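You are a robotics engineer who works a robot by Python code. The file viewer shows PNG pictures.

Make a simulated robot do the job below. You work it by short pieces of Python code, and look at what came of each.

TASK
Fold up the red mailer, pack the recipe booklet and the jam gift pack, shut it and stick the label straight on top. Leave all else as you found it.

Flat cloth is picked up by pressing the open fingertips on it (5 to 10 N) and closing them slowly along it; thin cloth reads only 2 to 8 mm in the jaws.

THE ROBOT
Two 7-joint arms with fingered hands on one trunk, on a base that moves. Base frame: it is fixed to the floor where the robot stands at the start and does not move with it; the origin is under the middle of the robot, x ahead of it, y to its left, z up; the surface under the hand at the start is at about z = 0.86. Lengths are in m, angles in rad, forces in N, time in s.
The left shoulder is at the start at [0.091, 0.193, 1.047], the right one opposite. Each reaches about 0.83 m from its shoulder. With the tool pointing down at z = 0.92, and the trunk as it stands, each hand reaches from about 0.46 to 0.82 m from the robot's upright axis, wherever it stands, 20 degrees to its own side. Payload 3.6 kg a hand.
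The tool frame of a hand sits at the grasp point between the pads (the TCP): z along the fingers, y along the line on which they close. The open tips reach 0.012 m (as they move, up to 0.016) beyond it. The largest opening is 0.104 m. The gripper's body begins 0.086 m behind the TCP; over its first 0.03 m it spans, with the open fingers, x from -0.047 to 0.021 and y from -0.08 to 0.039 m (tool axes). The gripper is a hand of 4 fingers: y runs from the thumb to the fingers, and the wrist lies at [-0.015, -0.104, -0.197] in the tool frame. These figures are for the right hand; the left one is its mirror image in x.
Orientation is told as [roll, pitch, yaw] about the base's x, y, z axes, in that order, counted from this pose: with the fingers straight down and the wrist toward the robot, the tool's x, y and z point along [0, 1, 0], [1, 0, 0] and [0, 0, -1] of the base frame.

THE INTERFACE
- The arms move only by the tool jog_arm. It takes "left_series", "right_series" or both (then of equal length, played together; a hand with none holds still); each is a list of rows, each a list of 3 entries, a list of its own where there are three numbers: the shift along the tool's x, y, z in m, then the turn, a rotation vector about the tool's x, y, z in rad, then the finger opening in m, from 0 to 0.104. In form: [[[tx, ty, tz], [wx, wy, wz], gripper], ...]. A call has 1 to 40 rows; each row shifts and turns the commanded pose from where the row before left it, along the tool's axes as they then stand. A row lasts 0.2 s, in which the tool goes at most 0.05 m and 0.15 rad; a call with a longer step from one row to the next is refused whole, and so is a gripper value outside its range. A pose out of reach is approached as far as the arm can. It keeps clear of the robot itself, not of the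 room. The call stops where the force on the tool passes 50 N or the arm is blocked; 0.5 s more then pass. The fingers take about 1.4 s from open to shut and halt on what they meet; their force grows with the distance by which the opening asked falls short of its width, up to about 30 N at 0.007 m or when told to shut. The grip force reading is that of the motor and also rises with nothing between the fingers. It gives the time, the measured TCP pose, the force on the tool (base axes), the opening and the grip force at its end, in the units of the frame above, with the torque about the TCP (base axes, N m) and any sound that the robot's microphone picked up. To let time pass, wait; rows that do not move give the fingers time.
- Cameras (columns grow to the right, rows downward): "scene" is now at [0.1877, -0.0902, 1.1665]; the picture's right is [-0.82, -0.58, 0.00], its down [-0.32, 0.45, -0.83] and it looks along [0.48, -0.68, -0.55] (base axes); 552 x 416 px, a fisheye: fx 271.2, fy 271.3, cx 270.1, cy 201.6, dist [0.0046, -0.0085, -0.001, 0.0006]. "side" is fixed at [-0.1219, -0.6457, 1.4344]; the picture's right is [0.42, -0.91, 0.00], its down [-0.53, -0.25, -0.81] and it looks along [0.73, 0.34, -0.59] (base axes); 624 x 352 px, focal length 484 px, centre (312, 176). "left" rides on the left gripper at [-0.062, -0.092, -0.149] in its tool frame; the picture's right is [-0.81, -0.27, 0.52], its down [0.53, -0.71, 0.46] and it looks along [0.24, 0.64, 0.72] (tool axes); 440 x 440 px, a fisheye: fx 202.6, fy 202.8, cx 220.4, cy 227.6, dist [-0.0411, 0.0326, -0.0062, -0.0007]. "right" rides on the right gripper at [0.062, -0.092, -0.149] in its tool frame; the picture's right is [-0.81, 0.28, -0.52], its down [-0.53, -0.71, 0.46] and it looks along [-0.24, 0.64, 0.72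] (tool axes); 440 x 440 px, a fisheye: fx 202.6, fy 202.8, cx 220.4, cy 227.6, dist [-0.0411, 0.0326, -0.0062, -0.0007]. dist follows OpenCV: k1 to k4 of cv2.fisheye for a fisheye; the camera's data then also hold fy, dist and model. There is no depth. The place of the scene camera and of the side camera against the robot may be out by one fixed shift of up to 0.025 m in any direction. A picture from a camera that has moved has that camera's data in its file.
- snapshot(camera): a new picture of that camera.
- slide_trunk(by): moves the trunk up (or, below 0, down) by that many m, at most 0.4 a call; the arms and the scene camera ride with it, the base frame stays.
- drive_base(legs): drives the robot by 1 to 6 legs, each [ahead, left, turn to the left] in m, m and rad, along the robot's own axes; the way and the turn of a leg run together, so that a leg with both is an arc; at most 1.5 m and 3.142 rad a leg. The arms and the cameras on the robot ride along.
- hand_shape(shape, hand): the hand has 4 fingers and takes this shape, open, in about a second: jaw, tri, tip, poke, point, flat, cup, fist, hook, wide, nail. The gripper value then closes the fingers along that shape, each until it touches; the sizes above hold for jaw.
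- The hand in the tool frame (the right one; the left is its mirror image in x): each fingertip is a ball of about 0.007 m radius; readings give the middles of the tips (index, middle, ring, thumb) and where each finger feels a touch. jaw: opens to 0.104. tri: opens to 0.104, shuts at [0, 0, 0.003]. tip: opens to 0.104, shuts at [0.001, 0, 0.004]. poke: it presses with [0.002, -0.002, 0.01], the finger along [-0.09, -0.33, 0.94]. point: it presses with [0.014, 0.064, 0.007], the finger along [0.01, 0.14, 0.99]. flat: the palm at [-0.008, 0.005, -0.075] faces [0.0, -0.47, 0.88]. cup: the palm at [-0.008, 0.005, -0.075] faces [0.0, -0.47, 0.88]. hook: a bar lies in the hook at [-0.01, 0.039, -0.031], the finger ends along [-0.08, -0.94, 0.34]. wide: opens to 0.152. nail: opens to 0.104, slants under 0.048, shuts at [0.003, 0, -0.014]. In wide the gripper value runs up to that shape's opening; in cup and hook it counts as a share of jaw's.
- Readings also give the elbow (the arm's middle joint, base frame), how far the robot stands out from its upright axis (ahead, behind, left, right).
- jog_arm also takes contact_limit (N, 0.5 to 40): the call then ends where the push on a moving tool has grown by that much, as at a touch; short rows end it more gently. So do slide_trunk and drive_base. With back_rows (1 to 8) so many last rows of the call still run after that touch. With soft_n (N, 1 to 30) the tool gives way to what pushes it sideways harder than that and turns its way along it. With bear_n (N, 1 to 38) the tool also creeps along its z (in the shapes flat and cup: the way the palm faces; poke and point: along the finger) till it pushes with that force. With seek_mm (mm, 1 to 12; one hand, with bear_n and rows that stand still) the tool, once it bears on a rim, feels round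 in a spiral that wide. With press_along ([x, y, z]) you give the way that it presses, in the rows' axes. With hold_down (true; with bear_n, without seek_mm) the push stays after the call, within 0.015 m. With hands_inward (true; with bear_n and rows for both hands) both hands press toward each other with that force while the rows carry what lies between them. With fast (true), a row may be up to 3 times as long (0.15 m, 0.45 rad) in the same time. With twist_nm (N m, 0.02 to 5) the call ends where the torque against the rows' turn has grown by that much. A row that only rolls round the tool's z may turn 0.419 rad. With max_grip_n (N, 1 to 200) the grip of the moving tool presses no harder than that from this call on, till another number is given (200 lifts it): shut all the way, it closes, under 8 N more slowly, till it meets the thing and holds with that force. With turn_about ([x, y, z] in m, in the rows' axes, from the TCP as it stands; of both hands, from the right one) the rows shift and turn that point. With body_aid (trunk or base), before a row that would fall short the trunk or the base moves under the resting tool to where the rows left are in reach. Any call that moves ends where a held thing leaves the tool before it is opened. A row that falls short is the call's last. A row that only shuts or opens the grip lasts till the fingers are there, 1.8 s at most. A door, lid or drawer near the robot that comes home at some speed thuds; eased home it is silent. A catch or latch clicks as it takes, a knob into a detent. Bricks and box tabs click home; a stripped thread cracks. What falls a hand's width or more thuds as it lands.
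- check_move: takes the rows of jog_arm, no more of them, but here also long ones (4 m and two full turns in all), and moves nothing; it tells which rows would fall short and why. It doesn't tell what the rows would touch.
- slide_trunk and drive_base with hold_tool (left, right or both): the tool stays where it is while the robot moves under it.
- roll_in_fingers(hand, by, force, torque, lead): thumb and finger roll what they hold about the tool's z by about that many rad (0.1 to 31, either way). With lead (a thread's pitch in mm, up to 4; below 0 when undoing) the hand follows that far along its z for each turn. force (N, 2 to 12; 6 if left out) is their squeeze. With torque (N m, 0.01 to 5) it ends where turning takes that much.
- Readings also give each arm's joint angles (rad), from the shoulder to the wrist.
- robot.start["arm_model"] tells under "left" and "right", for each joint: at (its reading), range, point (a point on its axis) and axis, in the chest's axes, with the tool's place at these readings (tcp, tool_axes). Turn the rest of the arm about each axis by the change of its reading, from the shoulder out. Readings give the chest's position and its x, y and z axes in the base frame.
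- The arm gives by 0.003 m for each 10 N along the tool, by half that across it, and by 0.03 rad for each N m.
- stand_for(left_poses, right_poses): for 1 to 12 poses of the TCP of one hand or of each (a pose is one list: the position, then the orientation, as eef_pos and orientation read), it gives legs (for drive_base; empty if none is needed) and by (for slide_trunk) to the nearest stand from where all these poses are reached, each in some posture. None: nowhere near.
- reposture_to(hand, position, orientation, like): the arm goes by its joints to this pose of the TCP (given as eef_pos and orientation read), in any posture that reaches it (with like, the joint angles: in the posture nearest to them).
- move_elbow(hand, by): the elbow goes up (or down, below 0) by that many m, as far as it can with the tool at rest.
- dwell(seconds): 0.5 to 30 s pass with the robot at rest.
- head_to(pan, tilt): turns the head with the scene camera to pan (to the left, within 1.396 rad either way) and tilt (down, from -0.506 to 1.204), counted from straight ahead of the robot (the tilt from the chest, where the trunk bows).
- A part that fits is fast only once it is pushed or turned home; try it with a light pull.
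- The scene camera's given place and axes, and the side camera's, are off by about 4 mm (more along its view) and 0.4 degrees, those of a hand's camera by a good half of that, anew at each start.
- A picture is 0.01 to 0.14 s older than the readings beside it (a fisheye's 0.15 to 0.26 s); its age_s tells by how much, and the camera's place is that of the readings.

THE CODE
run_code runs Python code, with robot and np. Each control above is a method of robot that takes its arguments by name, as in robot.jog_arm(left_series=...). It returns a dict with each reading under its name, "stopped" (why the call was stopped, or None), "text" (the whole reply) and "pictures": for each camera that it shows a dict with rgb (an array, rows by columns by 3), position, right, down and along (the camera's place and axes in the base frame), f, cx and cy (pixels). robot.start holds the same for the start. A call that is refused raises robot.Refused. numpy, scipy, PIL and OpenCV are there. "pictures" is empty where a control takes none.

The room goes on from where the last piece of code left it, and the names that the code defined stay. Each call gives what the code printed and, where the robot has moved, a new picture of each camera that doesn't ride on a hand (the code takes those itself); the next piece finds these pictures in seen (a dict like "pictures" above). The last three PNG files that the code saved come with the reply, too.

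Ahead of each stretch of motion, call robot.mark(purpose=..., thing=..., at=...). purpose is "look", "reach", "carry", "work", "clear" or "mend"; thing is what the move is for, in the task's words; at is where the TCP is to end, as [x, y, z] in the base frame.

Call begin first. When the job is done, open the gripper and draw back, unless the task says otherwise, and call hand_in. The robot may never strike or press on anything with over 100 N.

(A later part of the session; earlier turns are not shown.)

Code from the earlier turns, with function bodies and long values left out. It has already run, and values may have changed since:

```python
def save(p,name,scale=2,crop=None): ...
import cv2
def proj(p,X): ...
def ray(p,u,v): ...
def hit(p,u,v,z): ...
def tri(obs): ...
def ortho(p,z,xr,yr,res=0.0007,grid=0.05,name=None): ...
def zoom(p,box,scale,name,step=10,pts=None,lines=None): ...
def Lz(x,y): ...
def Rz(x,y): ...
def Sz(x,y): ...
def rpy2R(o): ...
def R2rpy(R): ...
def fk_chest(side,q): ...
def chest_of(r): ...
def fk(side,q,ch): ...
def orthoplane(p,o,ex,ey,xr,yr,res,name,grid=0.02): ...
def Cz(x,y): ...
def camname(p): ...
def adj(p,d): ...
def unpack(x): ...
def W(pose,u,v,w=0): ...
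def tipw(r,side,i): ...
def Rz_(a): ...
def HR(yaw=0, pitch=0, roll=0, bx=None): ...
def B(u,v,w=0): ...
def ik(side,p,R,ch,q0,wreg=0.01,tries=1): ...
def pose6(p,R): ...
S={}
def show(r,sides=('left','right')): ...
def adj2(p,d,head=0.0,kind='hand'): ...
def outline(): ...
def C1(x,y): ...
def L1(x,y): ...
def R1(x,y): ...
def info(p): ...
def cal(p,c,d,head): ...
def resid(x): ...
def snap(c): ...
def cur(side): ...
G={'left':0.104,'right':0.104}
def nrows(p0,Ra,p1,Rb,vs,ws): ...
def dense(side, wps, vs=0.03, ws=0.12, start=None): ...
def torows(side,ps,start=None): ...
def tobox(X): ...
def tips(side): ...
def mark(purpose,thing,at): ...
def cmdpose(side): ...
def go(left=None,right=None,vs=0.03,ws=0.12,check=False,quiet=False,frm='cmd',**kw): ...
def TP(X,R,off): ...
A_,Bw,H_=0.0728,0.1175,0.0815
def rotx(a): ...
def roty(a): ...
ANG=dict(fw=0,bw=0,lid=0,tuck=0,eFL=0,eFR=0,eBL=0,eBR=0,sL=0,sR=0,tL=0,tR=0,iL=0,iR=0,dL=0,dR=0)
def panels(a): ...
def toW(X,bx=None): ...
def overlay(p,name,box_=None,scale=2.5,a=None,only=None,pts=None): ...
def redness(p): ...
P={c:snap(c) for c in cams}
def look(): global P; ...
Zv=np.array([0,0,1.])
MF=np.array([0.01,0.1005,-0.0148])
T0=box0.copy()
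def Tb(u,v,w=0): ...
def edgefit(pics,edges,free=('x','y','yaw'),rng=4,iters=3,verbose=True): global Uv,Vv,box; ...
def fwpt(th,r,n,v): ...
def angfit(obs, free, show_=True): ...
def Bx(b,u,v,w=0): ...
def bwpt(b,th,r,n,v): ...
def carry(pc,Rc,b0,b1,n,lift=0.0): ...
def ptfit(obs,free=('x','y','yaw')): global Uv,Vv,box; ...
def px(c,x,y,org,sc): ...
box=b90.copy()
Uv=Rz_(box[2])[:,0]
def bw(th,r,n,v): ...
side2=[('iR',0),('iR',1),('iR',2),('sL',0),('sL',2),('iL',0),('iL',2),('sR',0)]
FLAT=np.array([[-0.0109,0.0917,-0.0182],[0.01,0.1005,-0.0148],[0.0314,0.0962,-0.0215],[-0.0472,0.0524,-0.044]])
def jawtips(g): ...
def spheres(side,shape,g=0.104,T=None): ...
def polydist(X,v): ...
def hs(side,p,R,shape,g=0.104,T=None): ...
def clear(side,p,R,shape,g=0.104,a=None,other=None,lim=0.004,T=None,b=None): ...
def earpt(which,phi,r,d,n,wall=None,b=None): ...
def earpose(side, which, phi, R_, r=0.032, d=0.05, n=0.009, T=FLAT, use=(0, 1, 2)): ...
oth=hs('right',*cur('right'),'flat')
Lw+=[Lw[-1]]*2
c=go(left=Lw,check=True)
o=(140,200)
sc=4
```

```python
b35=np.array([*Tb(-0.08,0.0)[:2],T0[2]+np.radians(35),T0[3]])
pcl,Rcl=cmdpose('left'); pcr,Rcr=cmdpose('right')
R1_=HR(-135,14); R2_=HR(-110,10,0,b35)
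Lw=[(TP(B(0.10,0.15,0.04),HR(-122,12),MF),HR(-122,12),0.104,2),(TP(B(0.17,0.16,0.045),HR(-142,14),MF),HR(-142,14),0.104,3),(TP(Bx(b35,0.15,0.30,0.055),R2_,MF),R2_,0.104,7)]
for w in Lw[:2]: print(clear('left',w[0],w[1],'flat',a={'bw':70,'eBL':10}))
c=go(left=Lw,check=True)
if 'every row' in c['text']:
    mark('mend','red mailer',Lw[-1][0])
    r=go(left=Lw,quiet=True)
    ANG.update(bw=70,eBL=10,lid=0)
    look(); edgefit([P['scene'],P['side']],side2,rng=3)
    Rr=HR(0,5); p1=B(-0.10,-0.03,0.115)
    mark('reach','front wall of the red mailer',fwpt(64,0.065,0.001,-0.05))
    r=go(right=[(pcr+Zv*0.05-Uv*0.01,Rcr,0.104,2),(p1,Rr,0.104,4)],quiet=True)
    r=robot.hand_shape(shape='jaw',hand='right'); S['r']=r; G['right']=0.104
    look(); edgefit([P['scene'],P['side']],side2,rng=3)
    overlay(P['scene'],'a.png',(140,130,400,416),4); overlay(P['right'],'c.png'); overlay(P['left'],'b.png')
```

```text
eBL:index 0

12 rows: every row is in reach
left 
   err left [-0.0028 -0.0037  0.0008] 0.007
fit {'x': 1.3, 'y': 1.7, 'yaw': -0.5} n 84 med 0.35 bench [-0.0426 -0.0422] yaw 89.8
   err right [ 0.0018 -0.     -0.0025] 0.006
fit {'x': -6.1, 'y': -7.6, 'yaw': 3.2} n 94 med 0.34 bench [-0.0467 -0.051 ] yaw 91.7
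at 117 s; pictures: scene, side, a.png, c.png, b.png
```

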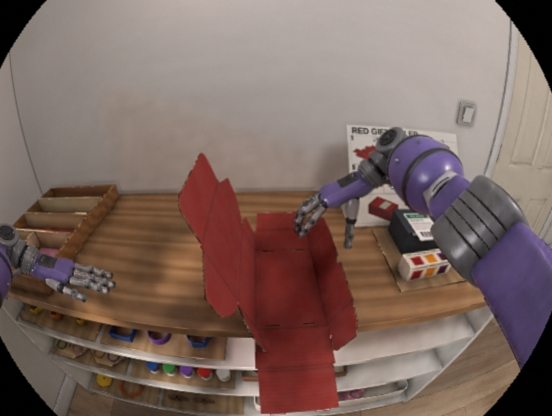

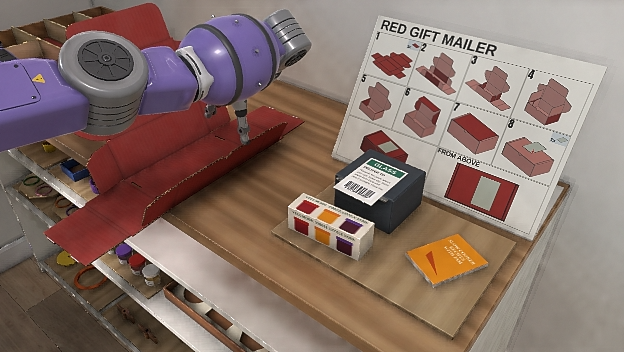

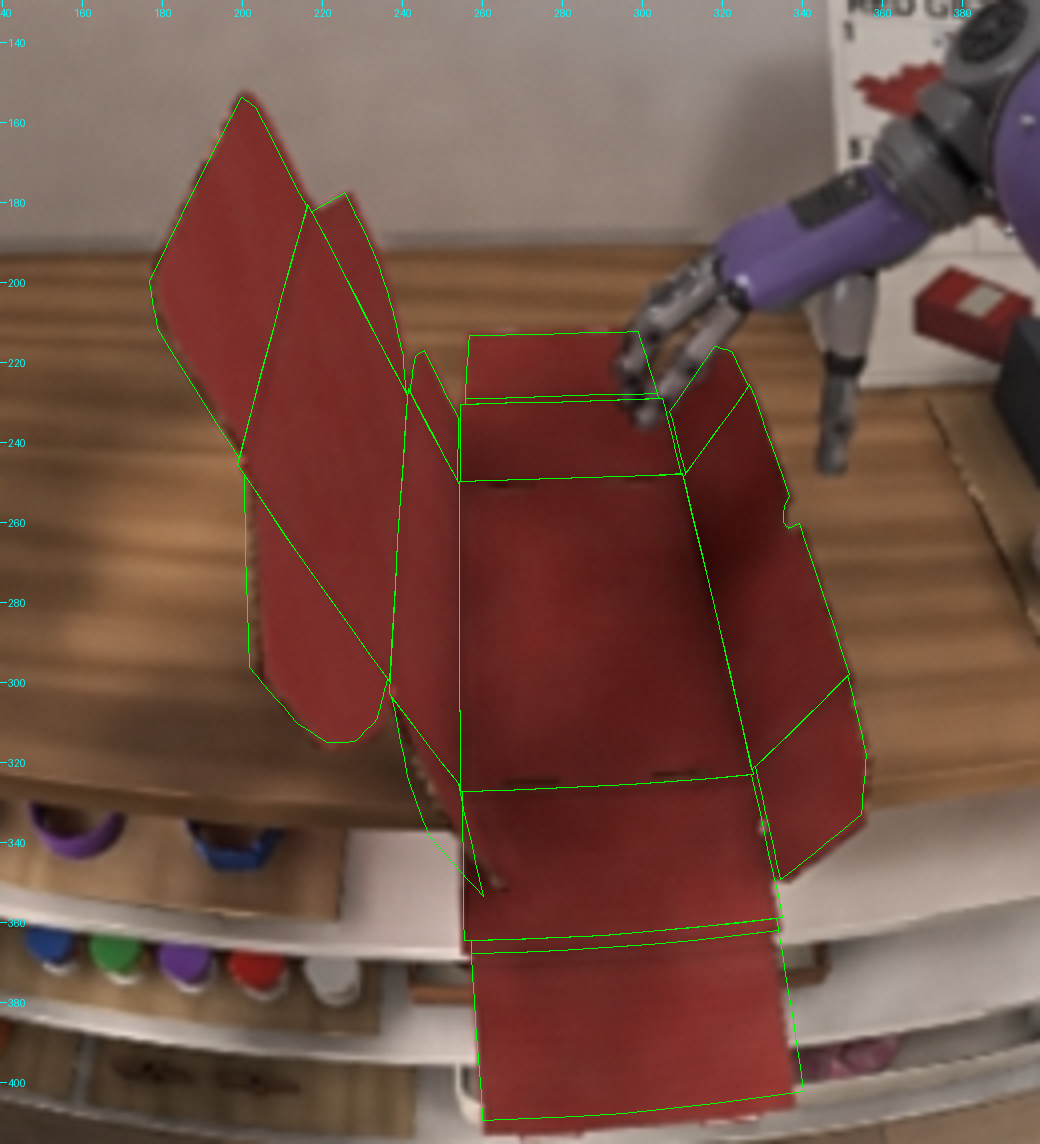

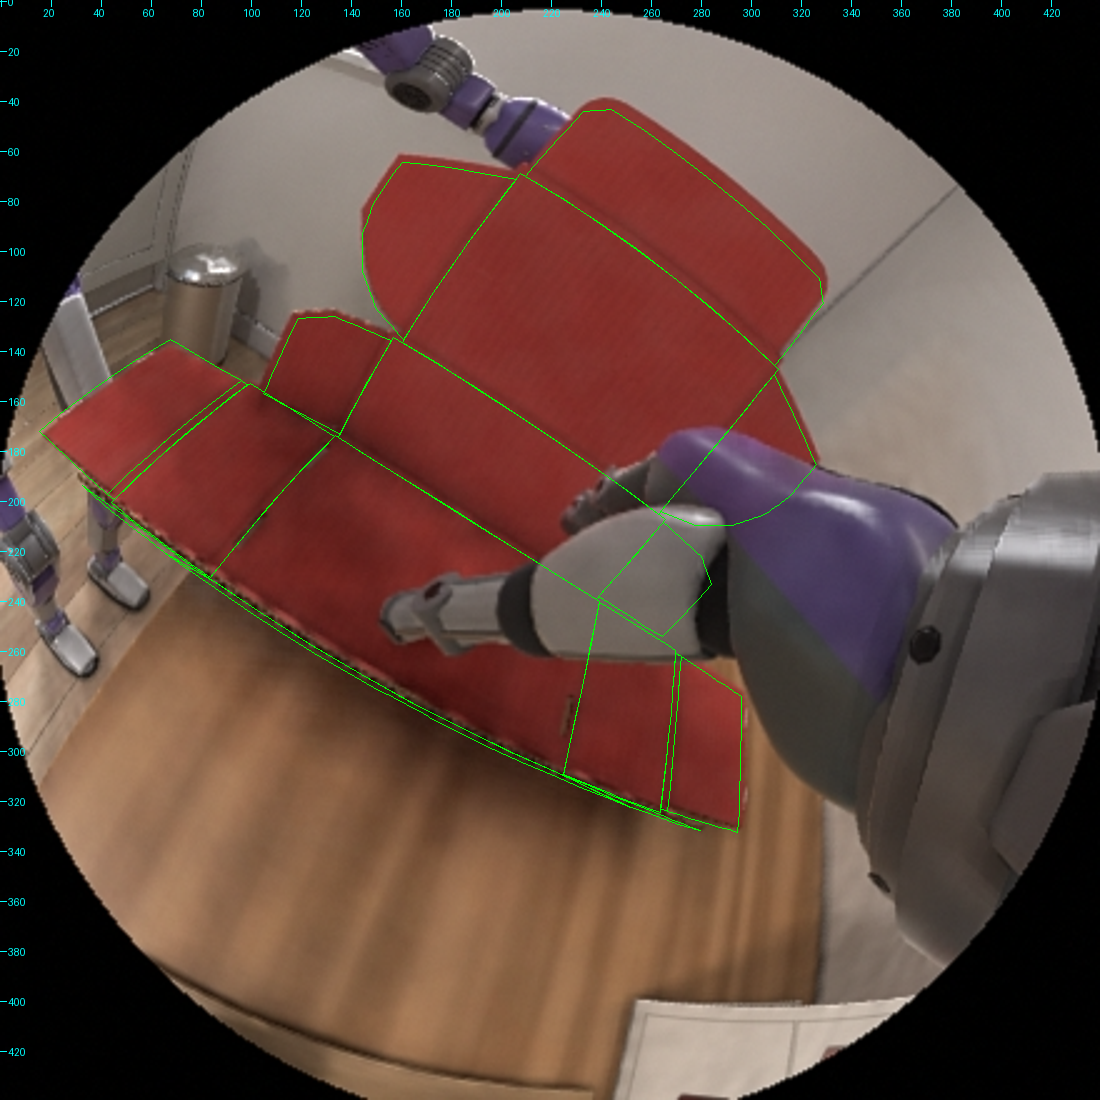

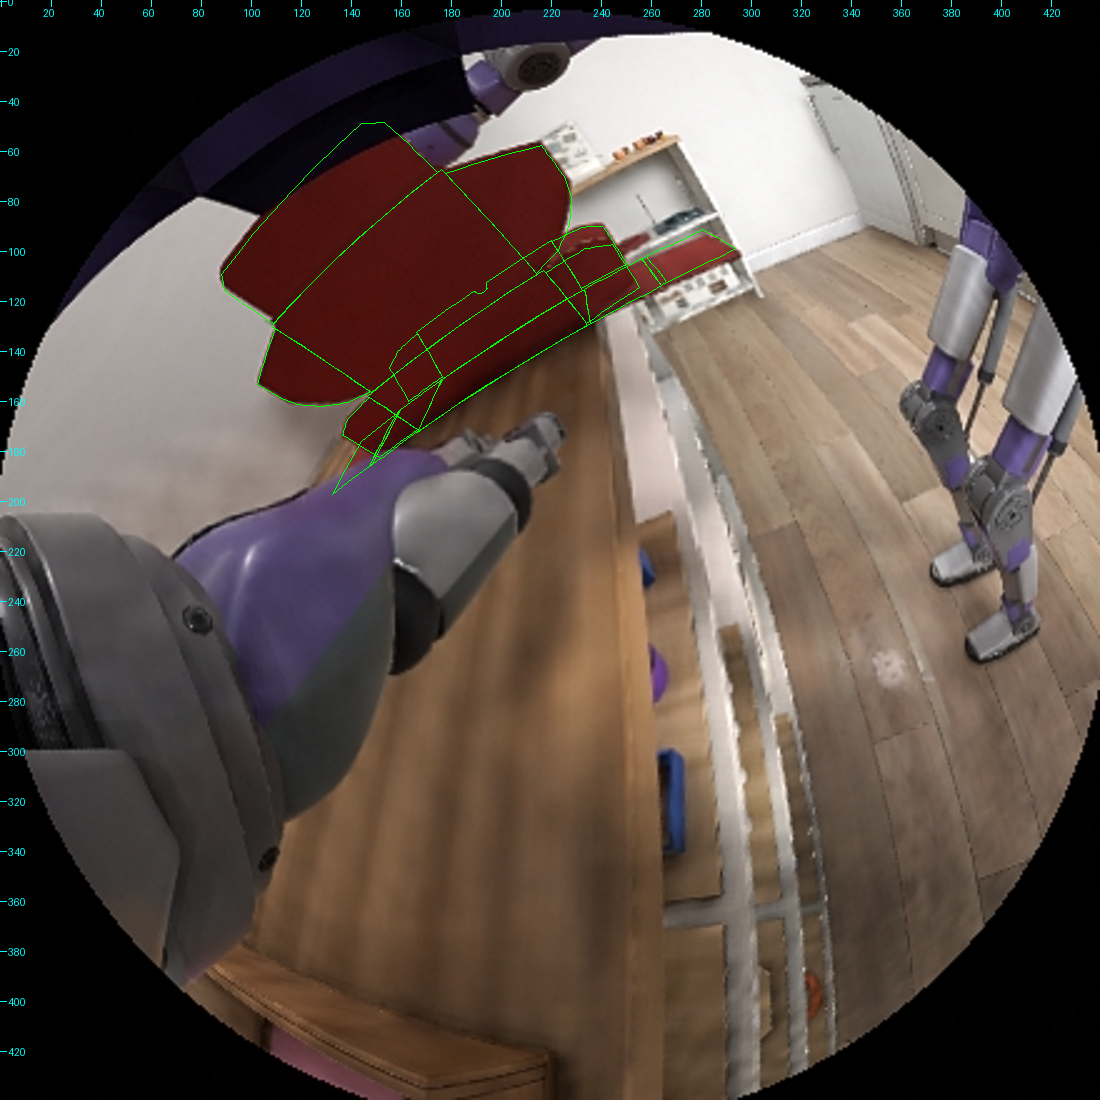

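```python
look()
print(box, ANG)
print(tips('right'))
print(tips('left'))
print(cur('right'),cur('left'))
import inspect
overlay(P['scene'],'a.png'); overlay(P['side'],'b.png')
```

```text
[ 0.52253243 -0.09065963  1.35225835  0.8628    ] {'fw': 64, 'bw': 70, 'lid': 0, 'tuck': 0, 'eFL': 0, 'eFR': 0, 'eBL': 10, 'eBR': 0, 'sL': 0, 'sR': 0, 'tL': 0, 'tR': 0, 'iL': 0, 'iR': 0, 'dL': 0, 'dR': 0}
[[-0.0321 -0.0256  0.116 ]
 [-0.0288 -0.0427  0.1146]
 [-0.0263 -0.0603  0.1208]
 [-0.143  -0.0203  0.104 ]]
[[0.3833 0.0906 0.0654]
 [0.3809 0.0659 0.0575]
 [0.3912 0.0461 0.064 ]
 [0.418  0.1272 0.0808]]
(array([ 0.5323, -0.186 ,  0.9755]), array([[-0.96996476,  0.24238723,  0.02041535],
       [ 0.24324343,  0.96619066,  0.08548822],
       [ 0.00099613,  0.08788647, -0.99613   ]])) (array([0.5282, 0.3934, 0.8861]), array([[ 0.99991395,  0.01258694, -0.00369607],
       [ 0.01171576, -0.98358364, -0.18007212],
       [-0.00590195,  0.18001333, -0.98364647]]))
at 117 s; pictures: a.png, b.png
```

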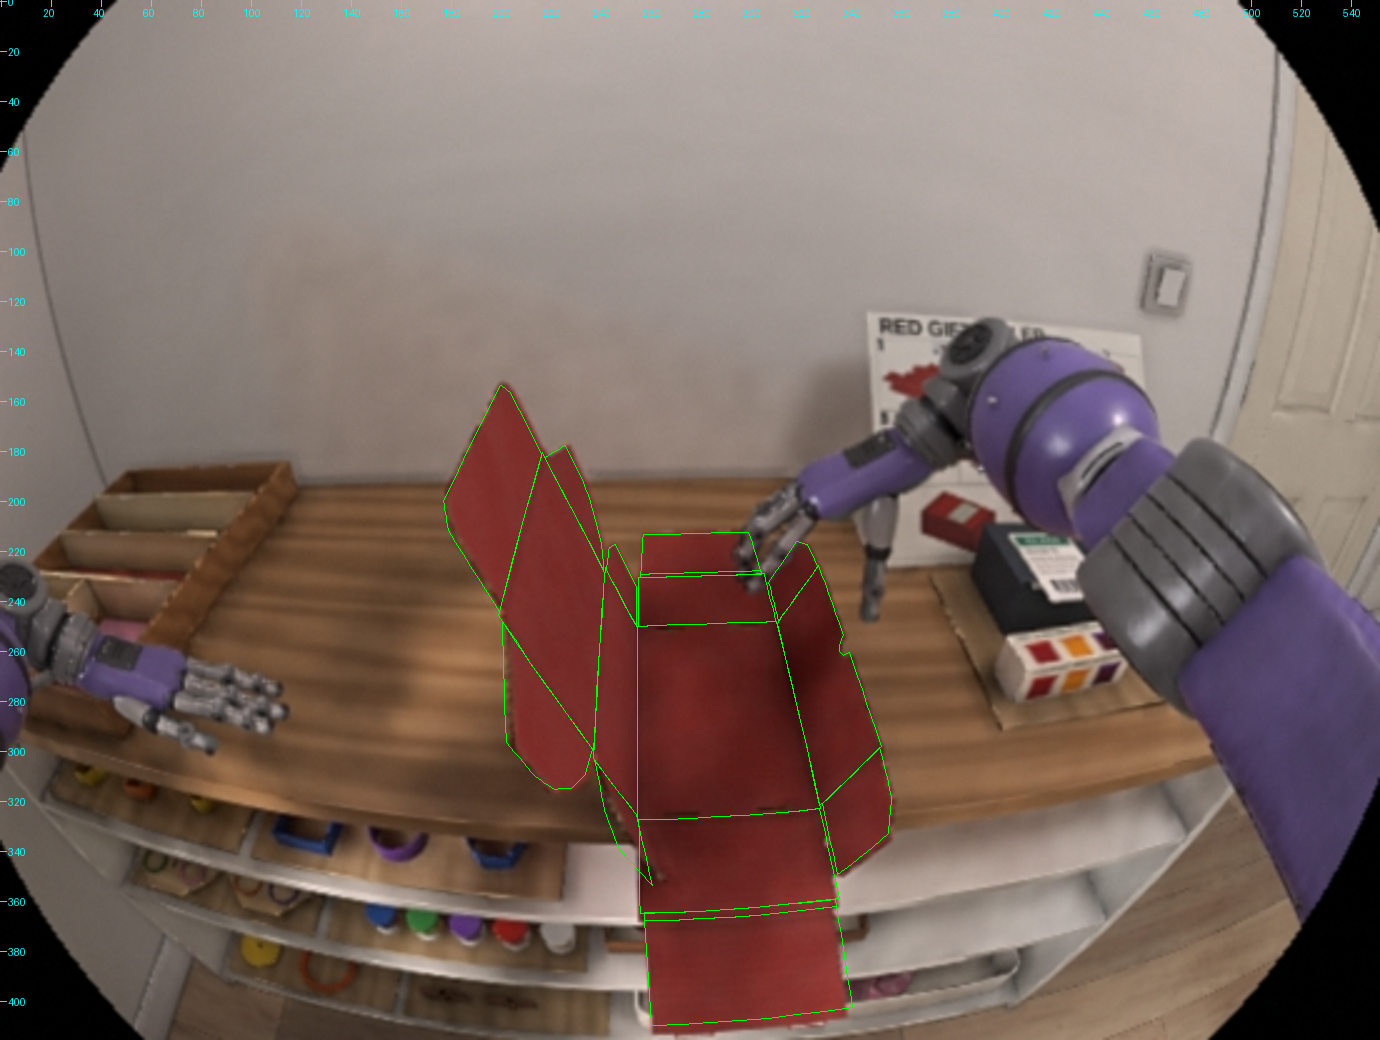

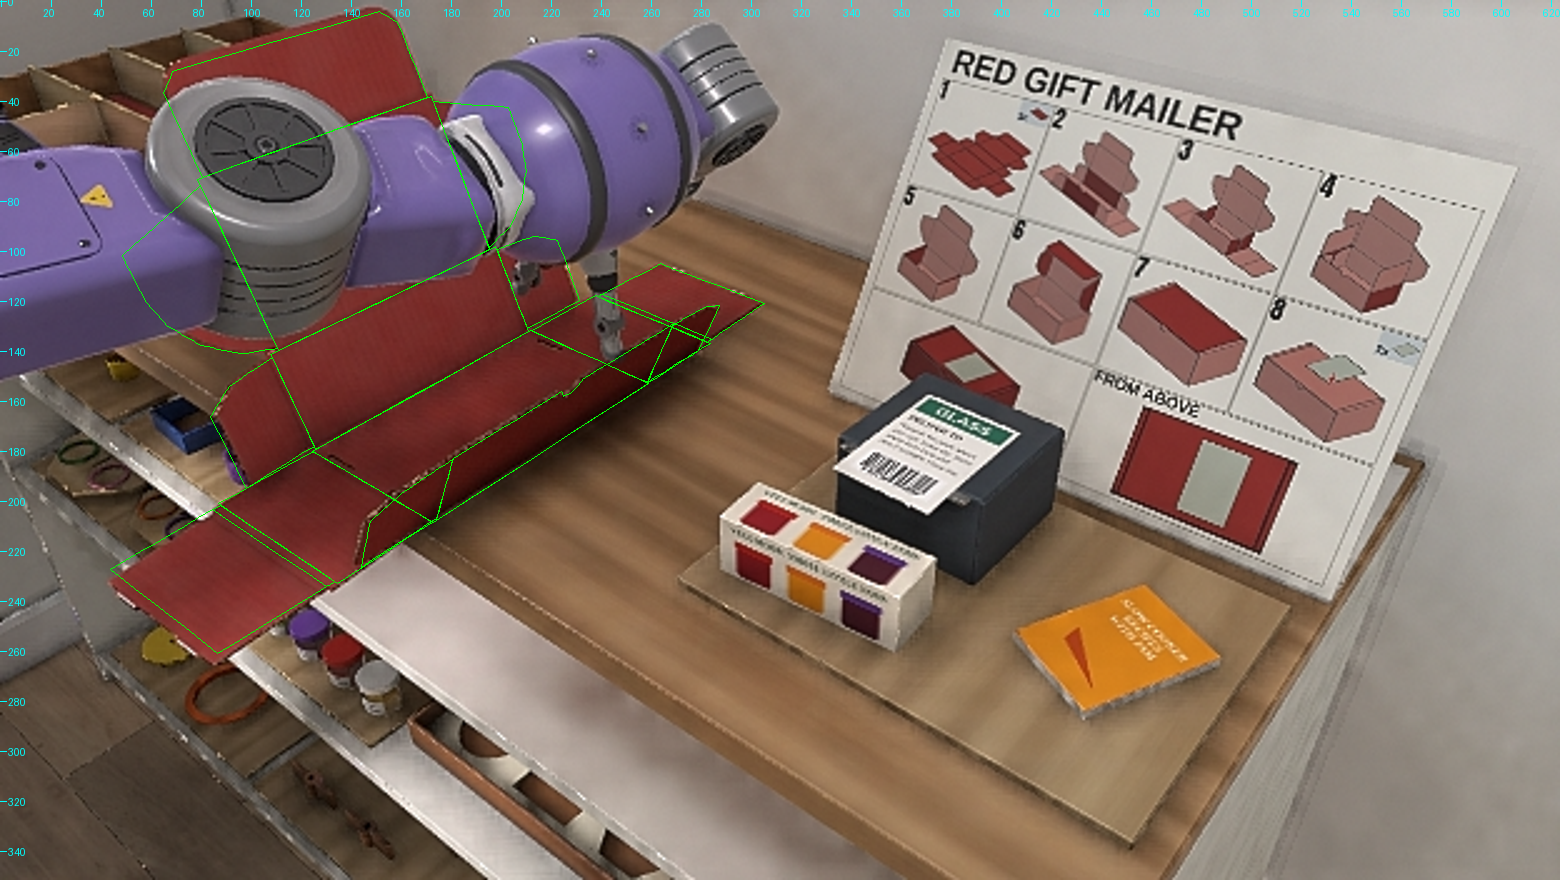

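```python
Rp=HR(0,22); pp=fwpt(63,0.065,0.001,-0.05)
print(clear('right',pp,Rp,'jaw',0.05), '|', clear('right',pp,Rp,'jaw',0.014))
go(right=[(pp,Rp,0.05)]+carry(pp,Rp,box,b35,16),check=True)
# swept corners in the bench frame
def bn(X): return (np.asarray(X)-Tb(0,0))@Rz_(T0[2])
for t in np.linspace(0,1,7):
    b=box+(b35-box)*t; pn=panels(ANG)
    print(round(np.degrees(b[2]-T0[2])),bn(toW(pn['iR'][[1,2]],b))[:,:2].round(3).tolist(), bn(toW(pn['eFR'][[1,2]],b)).round(3).tolist(), bn(toW(pn['dL'][[3,5]],b)).round(3).tolist(), clear('left',*cur('left'),'flat',b=b,lim=0.03))
print(bn(cur('left')[0]))
```

```text
| fw:index 3
19 rows: right hand would fall short: row 1, 2, 3 (row 1: the arm is stretched; short by 0.02 m and 0.105 rad; another posture of the arm reaches the last pose; with body_aid the robot looks for a place from which the rows are in reach)
right 
92 [[0.243, -0.109], [0.239, 0.023]] [[0.137, -0.12, 0.003], [0.138, -0.146, 0.057]] [[-0.225, 0.062, 0.125], [-0.231, 0.081, 0.178]] 
82 [[0.224, -0.147], [0.242, -0.016]] [[0.118, -0.141, 0.003], [0.114, -0.167, 0.057]] [[-0.209, 0.098, 0.125], [-0.212, 0.118, 0.178]] 
73 [[0.198, -0.182], [0.237, -0.056]] [[0.094, -0.159, 0.003], [0.086, -0.184, 0.057]] [[-0.189, 0.131, 0.125], [-0.189, 0.151, 0.178]] 
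63 [[0.164, -0.214], [0.224, -0.096]] [[0.066, -0.173, 0.003], [0.054, -0.197, 0.057]] [[-0.166, 0.159, 0.125], [-0.163, 0.178, 0.178]] 
54 [[0.125, -0.24], [0.203, -0.133]] [[0.034, -0.184, 0.003], [0.018, -0.205, 0.057]] [[-0.14, 0.181, 0.125], [-0.134, 0.2, 0.178]] 
44 [[0.08, -0.26], [0.174, -0.168]] [[-0.0, -0.19, 0.003], [-0.019, -0.209, 0.057]] [[-0.112, 0.199, 0.125], [-0.103, 0.217, 0.178]] 
35 [[0.031, -0.274], [0.139, -0.198]] [[-0.037, -0.191, 0.003], [-0.058, -0.206, 0.057]] [[-0.083, 0.211, 0.125], [-0.071, 0.227, 0.178]] 
[-0.15976151  0.41968003  0.0233    ]
at 117 s; pictures: scene, side
```

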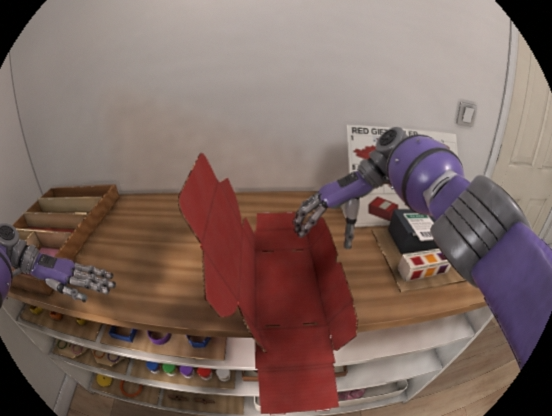

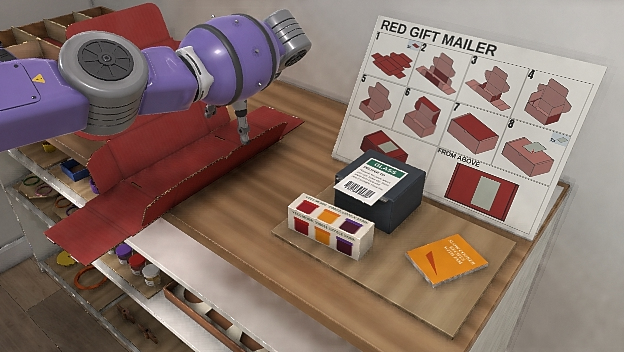

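```python
def carry2(pc,Rc,b0,b1,n,lift=0.0,lead=1.0):
    loc=Rz_(-b0[2])@(pc-Bx(b0,0,0)); Rl_=Rz_(-b0[2])@Rc; out=[]; bs=[]
    for i in range(1,n+1):
        t=i/n; s=t*t*(3-2*t)*0.5+t*0.5; b=b0+(b1-b0)*s; s2=1-(1-s)**lead; b[:2]=(b0+(b1-b0)*s2)[:2]; bs.append(b)
        out.append((Bx(b,0,0)+Rz_(b[2])@loc+Zv*lift*min(1,i/2,(n-i)/2),Rz_(b[2])@Rl_,None,1))
    S['bs']=bs
    return out
for v in (0.02,0.035,0.05):
  for pit in (22,):
    Rp=HR(0,pit); pp=fwpt(63,0.062,0.001,v)
    print(v,clear('right',pp,Rp,'jaw',0.05), '|', clear('right',pp,Rp,'jaw',0.014))
    go(right=[(pp+Zv*0.04,Rp,0.07),(pp,Rp,0.05)]+carry2(pp,Rp,box,b35,16,lead=1.8),check=True)
for b in S['bs'][1::2]: print(round(np.degrees(b[2]-T0[2])),bn(toW(pn['iR'][[1,2]],b))[:,:2].round(3).tolist())
```

```text
0.02  | fw:index 3
21 rows: every row is in reach
right 
0.035  | fw:index 3
21 rows: every row is in reach
right 
0.05  | fw:index 3
21 rows: every row is in reach
right 
87 [[0.232, -0.125], [0.24, 0.007]]
80 [[0.215, -0.148], [0.237, -0.018]]
72 [[0.189, -0.175], [0.23, -0.05]]
63 [[0.157, -0.203], [0.217, -0.085]]
55 [[0.121, -0.228], [0.198, -0.121]]
47 [[0.085, -0.249], [0.176, -0.153]]
40 [[0.054, -0.264], [0.155, -0.18]]
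35 [[0.031, -0.274], [0.139, -0.198]]
at 117 s; pictures: scene, side
```

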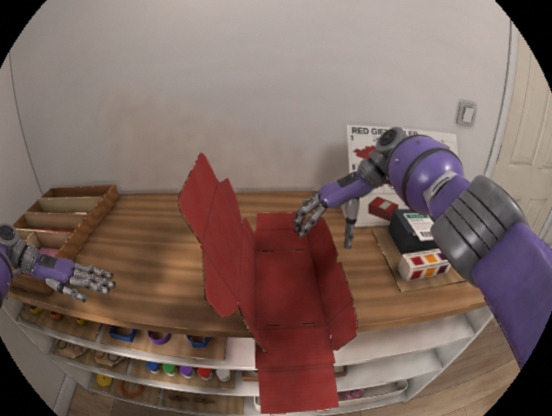

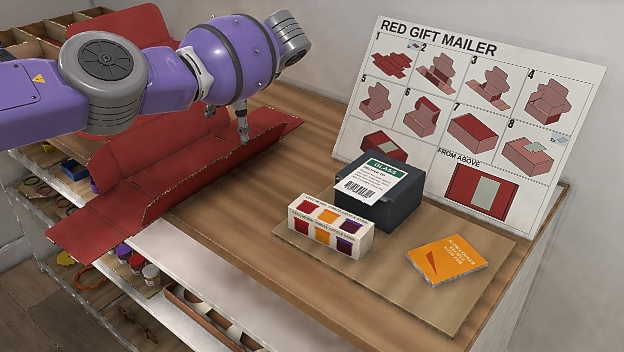

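```python
Rp=HR(0,22); pp=fwpt(63,0.062,0.001,0.045)
mark('reach','red mailer front wall',pp)
go(right=[(pp+Zv*0.04-Uv*0.004,Rp,0.075),(pp,Rp,0.045),(pp,Rp,0.0,1)],max_grip_n=18)
print(tips('right'))
look(); overlay(P['scene'],'a.png',(150,130,420,416),3.5); overlay(P['side'],'b.png',(0,0,360,300),3)
```

```text
t 120.4 stopped: None
  left box [0.4734 0.0994 0.0241] rpy [-0.006, -0.181, -1.558] F [ 0.2 -0.1 -0.6] gap 0.0962 grip 0.0 q [ 1.12  0.96 -0.44  0.88  1.82 -1.6  -1.64]
  right box [-0.1026  0.0458  0.0526] rpy [-0.003, -0.385, 1.348] F [ 0.9 -1.   1.2] gap 0.0001 grip 18.4 q [ 1.39  0.59 -0.83  0.94  1.99 -1.45 -1.51]
  | right_touch: [[0.0069, -0.0007, 0.0055], [-0.0107, 0.0002, 0.0052], -, [0.0, -0.0031, 0.002]]
  | right joints allow a turn about the tool's z of: [4.189, -0.524]
   err right [-0.0008  0.0008 -0.0022] 0.006
[[-0.0963  0.0522  0.0508]
 [-0.0961  0.0338  0.0515]
 [-0.0945  0.0187  0.0562]
 [-0.1086  0.046   0.0466]]
at 120 s; pictures: scene, side, a.png, b.png
```

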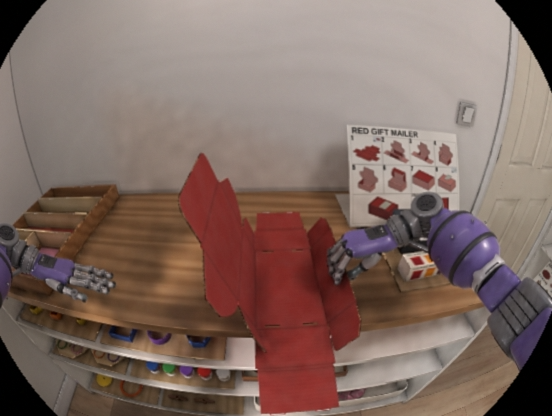

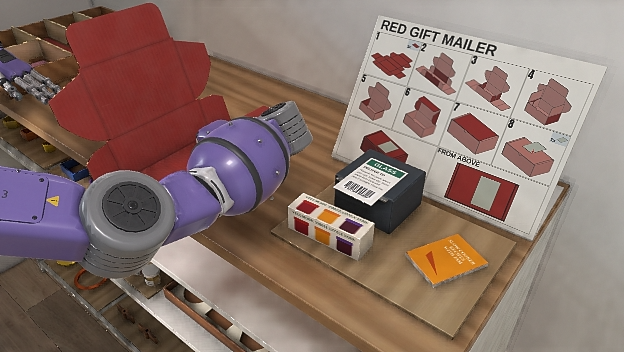

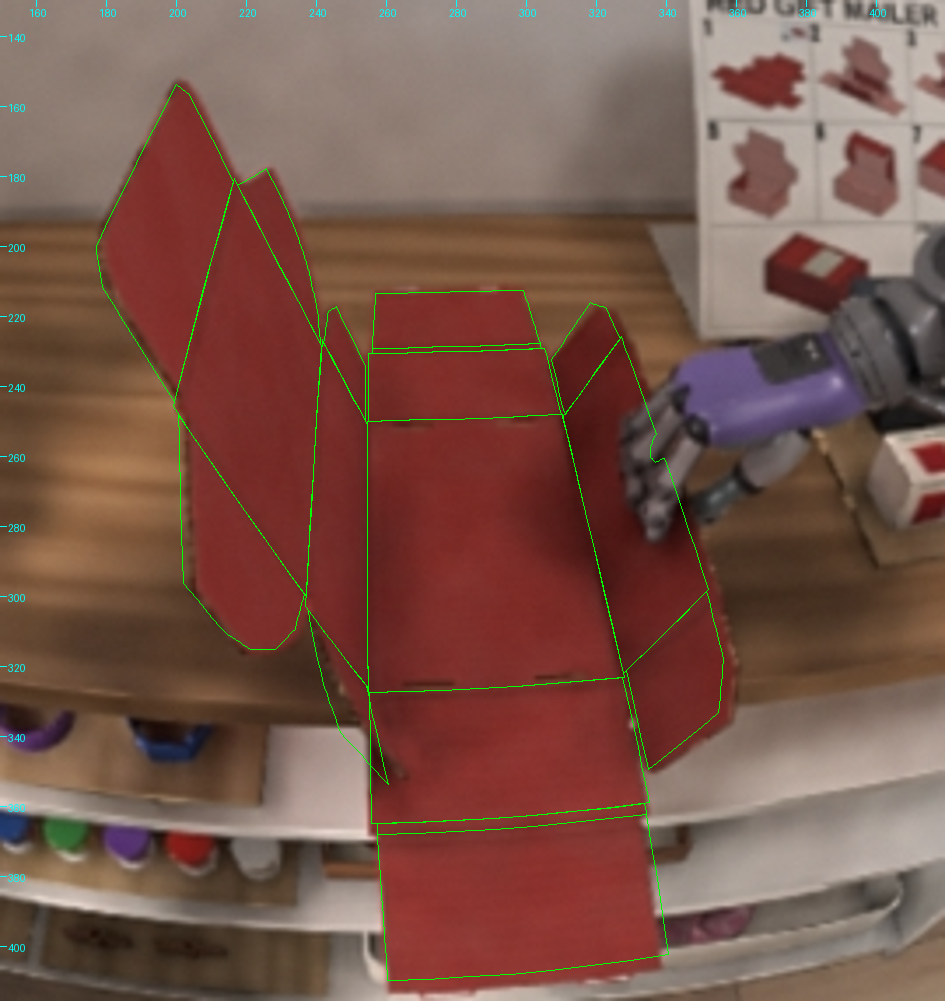

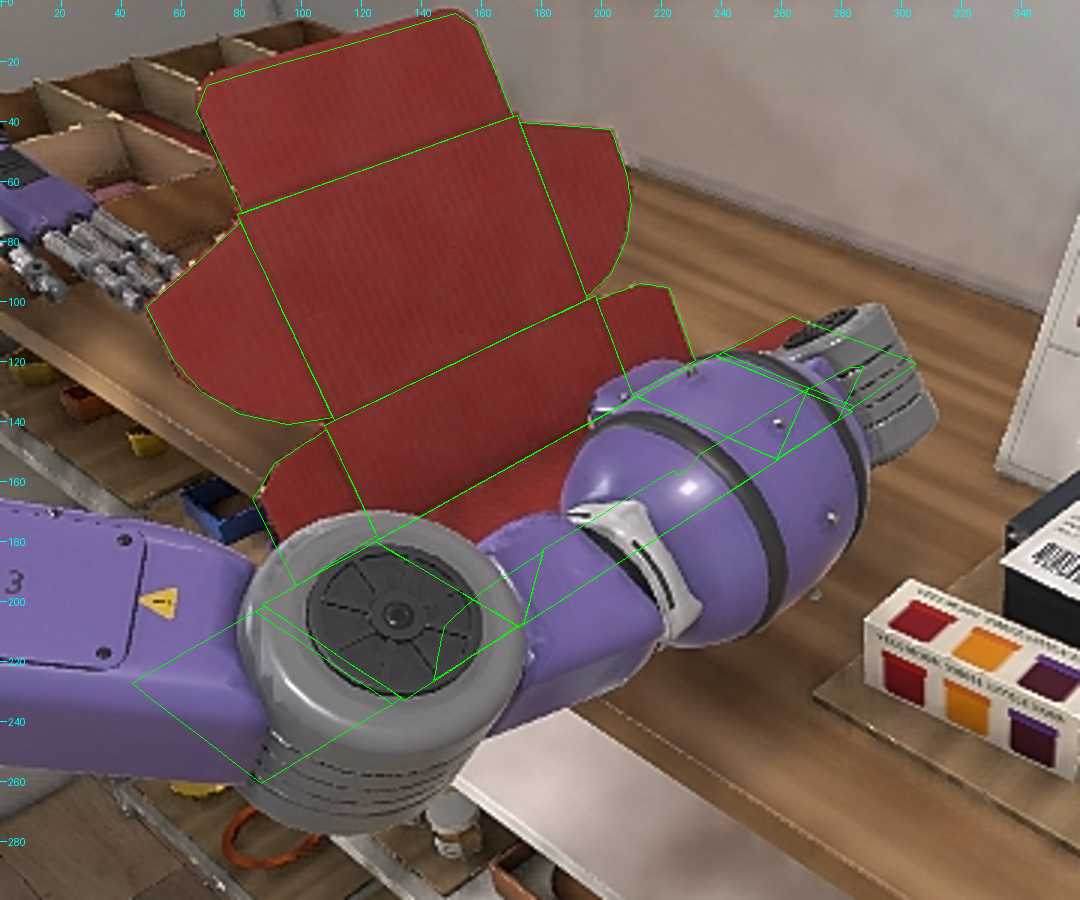

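```python
pc,Rc=cmdpose('right'); pc=pc+Zv*0.002
W=carry2(pc,Rc,box,b35,16,lead=1.8)
mark('carry','red mailer',W[-1][0])
go(right=W)
box=b35.copy(); Uv=Rz_(box[2])[:,0]; Vv=Rz_(box[2])[:,1]
look(); overlay(P['scene'],'a.png',(130,130,420,416),3.5); overlay(P['side'],'b.png',(0,0,360,300),3)
```

```text
t 124.1 stopped: None
Traceback (most recent call last):
  File "code57", line 4, in <module>
    go(right=W)
    ~~^^^^^^^^^
  File "code18", line 17, in go
    else: show(r)
          ~~~~^^^
  File "code9", line 7, in show
    p=np.array(r[s+'_eef_pos']); d=Rz_(-box[2])@(p-B(0,0))
                                                   ~^^^^^
  File "code8", line 8, in B
    def B(u,v,w=0): return W(box,u,v,w)
                           ~^^^^^^^^^^^
TypeError: 'list' object is not callable
at 124 s; pictures: scene, side
```

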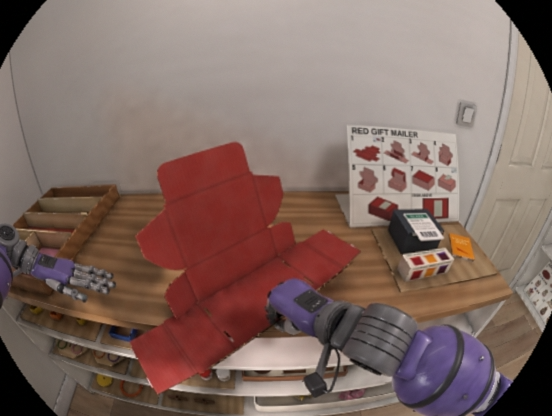

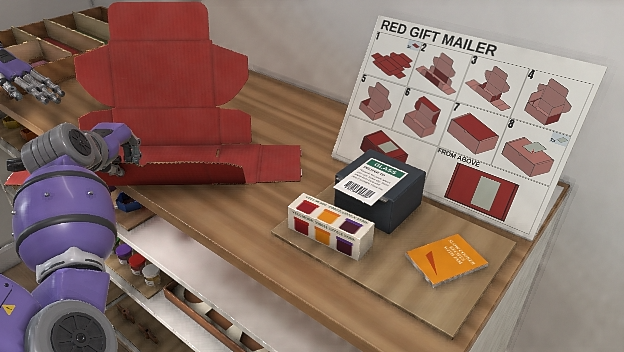

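```python
def W(b,u,v,w=0): return np.array([b[0],b[1],b[3]])+Rz_(b[2])@np.array([u,v,w],float)
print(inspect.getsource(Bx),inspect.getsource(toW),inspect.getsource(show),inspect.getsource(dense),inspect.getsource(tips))
print(W(T0,0.1,0.2,0.3),Tb(0.1,0.2,0.3))
box=b35.copy(); Uv=Rz_(box[2])[:,0]; Vv=Rz_(box[2])[:,1]
show(S['r'])
look(); overlay(P['scene'],'a.png',(110,130,400,416),3.5); overlay(P['side'],'b.png',(0,0,360,300),3)
```

```text
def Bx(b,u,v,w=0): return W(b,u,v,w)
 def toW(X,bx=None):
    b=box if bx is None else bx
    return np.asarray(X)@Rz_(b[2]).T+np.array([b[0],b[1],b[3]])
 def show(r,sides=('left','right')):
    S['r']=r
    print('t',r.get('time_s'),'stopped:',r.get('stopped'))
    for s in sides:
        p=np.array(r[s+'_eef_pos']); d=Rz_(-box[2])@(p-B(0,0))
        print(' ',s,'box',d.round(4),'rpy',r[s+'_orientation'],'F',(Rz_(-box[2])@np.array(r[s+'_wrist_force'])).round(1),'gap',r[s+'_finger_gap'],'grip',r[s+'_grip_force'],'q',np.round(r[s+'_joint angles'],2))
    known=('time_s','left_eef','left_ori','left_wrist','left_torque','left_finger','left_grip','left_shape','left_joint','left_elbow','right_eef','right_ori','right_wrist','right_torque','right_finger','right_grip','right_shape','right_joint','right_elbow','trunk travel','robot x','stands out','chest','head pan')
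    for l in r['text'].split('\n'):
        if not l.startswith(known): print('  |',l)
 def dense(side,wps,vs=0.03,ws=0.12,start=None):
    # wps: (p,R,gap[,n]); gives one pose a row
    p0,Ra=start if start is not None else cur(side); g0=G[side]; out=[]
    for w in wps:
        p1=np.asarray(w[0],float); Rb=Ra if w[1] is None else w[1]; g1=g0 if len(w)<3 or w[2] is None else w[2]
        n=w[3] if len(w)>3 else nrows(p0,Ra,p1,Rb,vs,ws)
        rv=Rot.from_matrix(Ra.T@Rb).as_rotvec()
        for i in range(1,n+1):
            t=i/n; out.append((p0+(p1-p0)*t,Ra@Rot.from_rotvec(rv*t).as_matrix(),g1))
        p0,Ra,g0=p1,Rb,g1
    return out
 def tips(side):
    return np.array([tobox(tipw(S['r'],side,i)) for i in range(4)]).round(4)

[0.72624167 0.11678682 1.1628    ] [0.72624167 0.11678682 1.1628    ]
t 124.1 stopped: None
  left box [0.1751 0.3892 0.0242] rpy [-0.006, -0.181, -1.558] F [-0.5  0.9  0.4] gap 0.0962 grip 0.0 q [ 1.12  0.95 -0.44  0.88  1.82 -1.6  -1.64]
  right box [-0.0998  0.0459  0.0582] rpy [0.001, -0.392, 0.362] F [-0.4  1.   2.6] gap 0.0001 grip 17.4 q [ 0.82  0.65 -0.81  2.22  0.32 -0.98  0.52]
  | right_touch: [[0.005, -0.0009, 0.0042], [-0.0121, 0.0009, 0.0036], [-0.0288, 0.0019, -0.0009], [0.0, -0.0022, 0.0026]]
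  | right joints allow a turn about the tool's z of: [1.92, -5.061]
at 124 s; pictures: a.png, b.png
```

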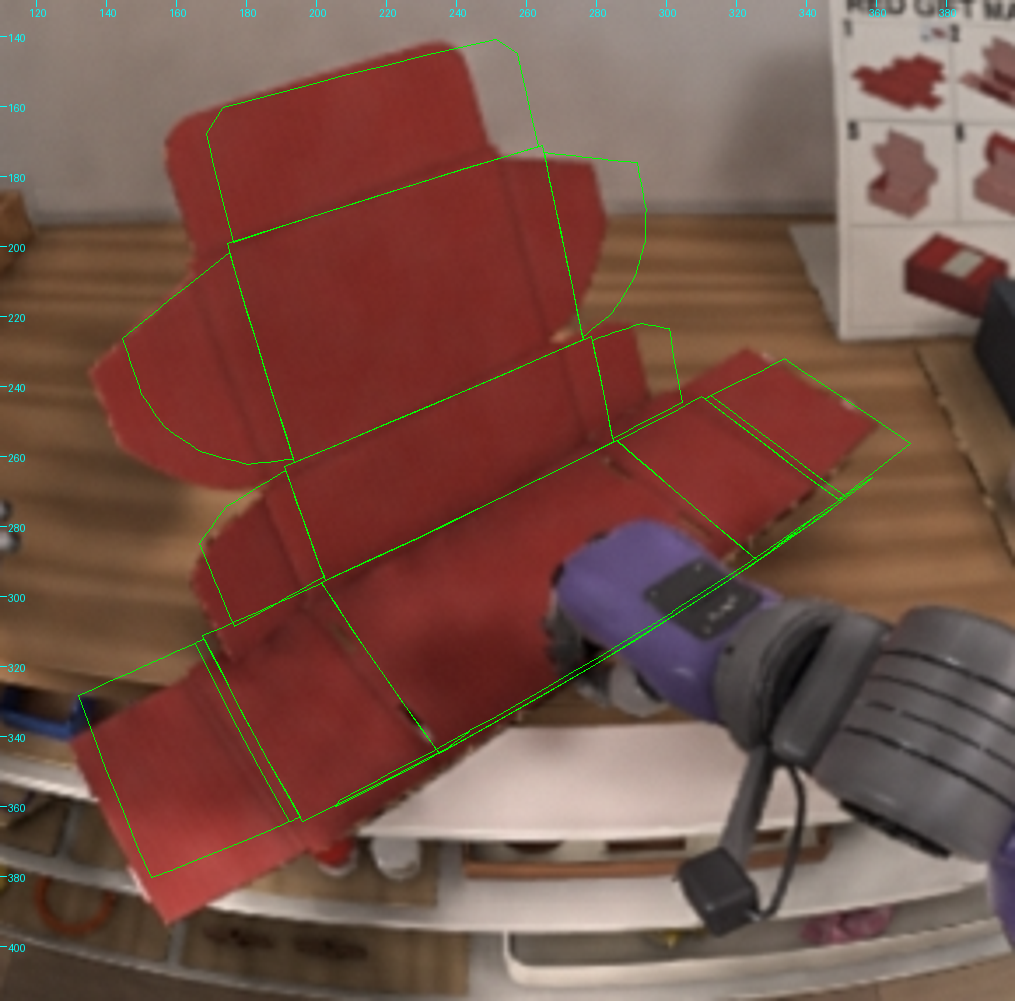

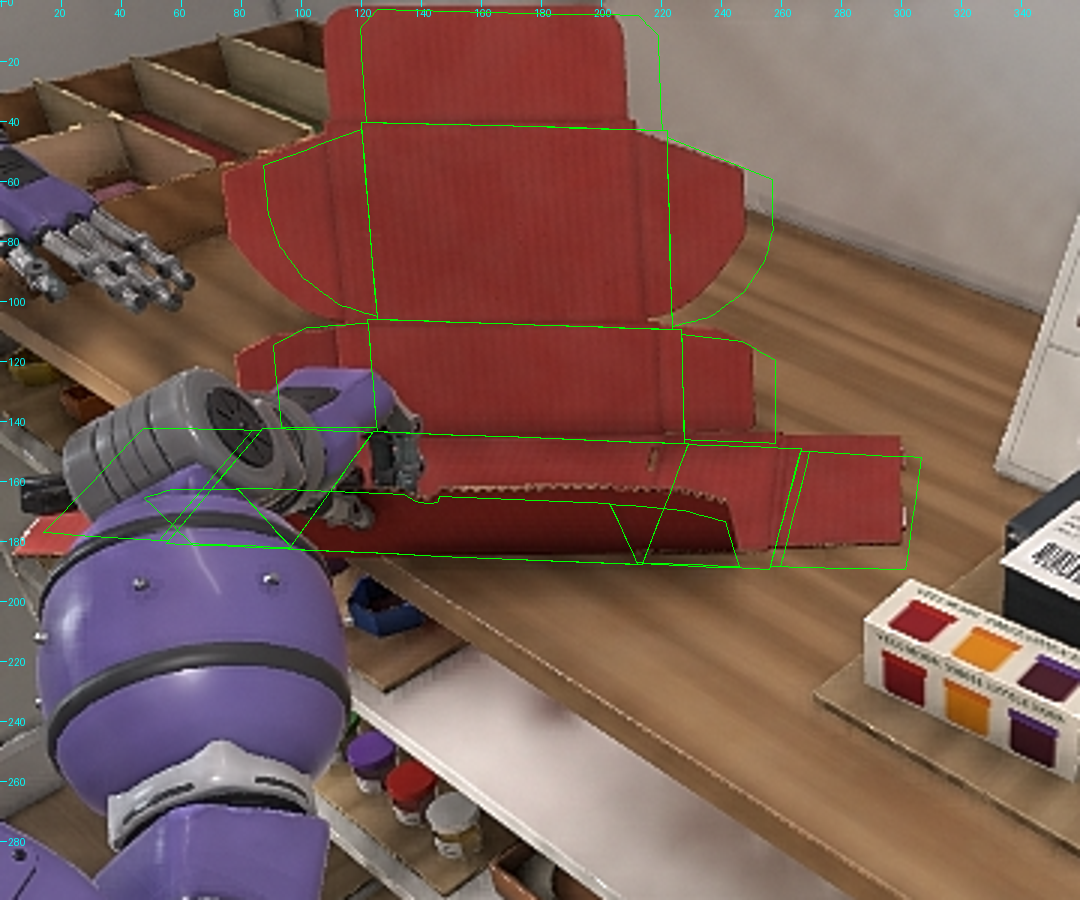

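```python
sc=P['scene']; sd=P['side']
o=(110,130)
obs=[(sc,'iR',1,*px(0,877,427,o,3.5)),(sc,'iR',2,*px(0,748,349,o,3.5)),(sc,'iL',1,*px(0,168,924,o,3.5)),(sc,'iL',2,*px(0,70,738,o,3.5)),
     (sd,'iR',1,*px(0,901,543,(0,0),3)),(sd,'iR',2,*px(0,901,436,(0,0),3)),(sd,'lid',1,*px(0,636,128,(0,0),3)),(sd,'lid',2,*px(0,328,128,(0,0),3))]
ptfit(obs,('x','y','yaw','bw','sL'))
lidE=[('tuck',0),('tuck',2),('tuck',4),('dL',1),('dL',2),('dL',3),('dL',4),('dL',5),('dR',2),('dR',3),('dR',4),('dR',5)]
print(side2)
edgefit([sc,sd],side2+lidE,('x','y','yaw','bw','sL'))
overlay(P['scene'],'a.png',(110,130,400,416),3.5); overlay(P['side'],'b.png',(0,0,360,300),3)
print(tips('right'))
```

```text
{'bw': 66.7, 'sL': 0.7} res [ 0.4 -0.  -0.5  0.5  0.  -0.3 -0.4  0.5  0.5  0.1 -0.3  0.2  0.5 -1.
 -0.1 -0. ] bench [-0.0862  0.0075] yaw 40.7
[('iR', 0), ('iR', 1), ('iR', 2), ('sL', 0), ('sL', 2), ('iL', 0), ('iL', 2), ('sR', 0)]
fit {'x': 1.5, 'y': 0.8, 'yaw': 0.2, 'bw': 69.0, 'sL': 0.1} n 275 med 0.42 bench [-0.085   0.0087] yaw 40.7
[[-0.0907  0.0519  0.0559]
 [-0.0912  0.033   0.0573]
 [-0.0925  0.018   0.062 ]
 [-0.1025  0.0467  0.0522]]
at 124 s; pictures: a.png, b.png
```

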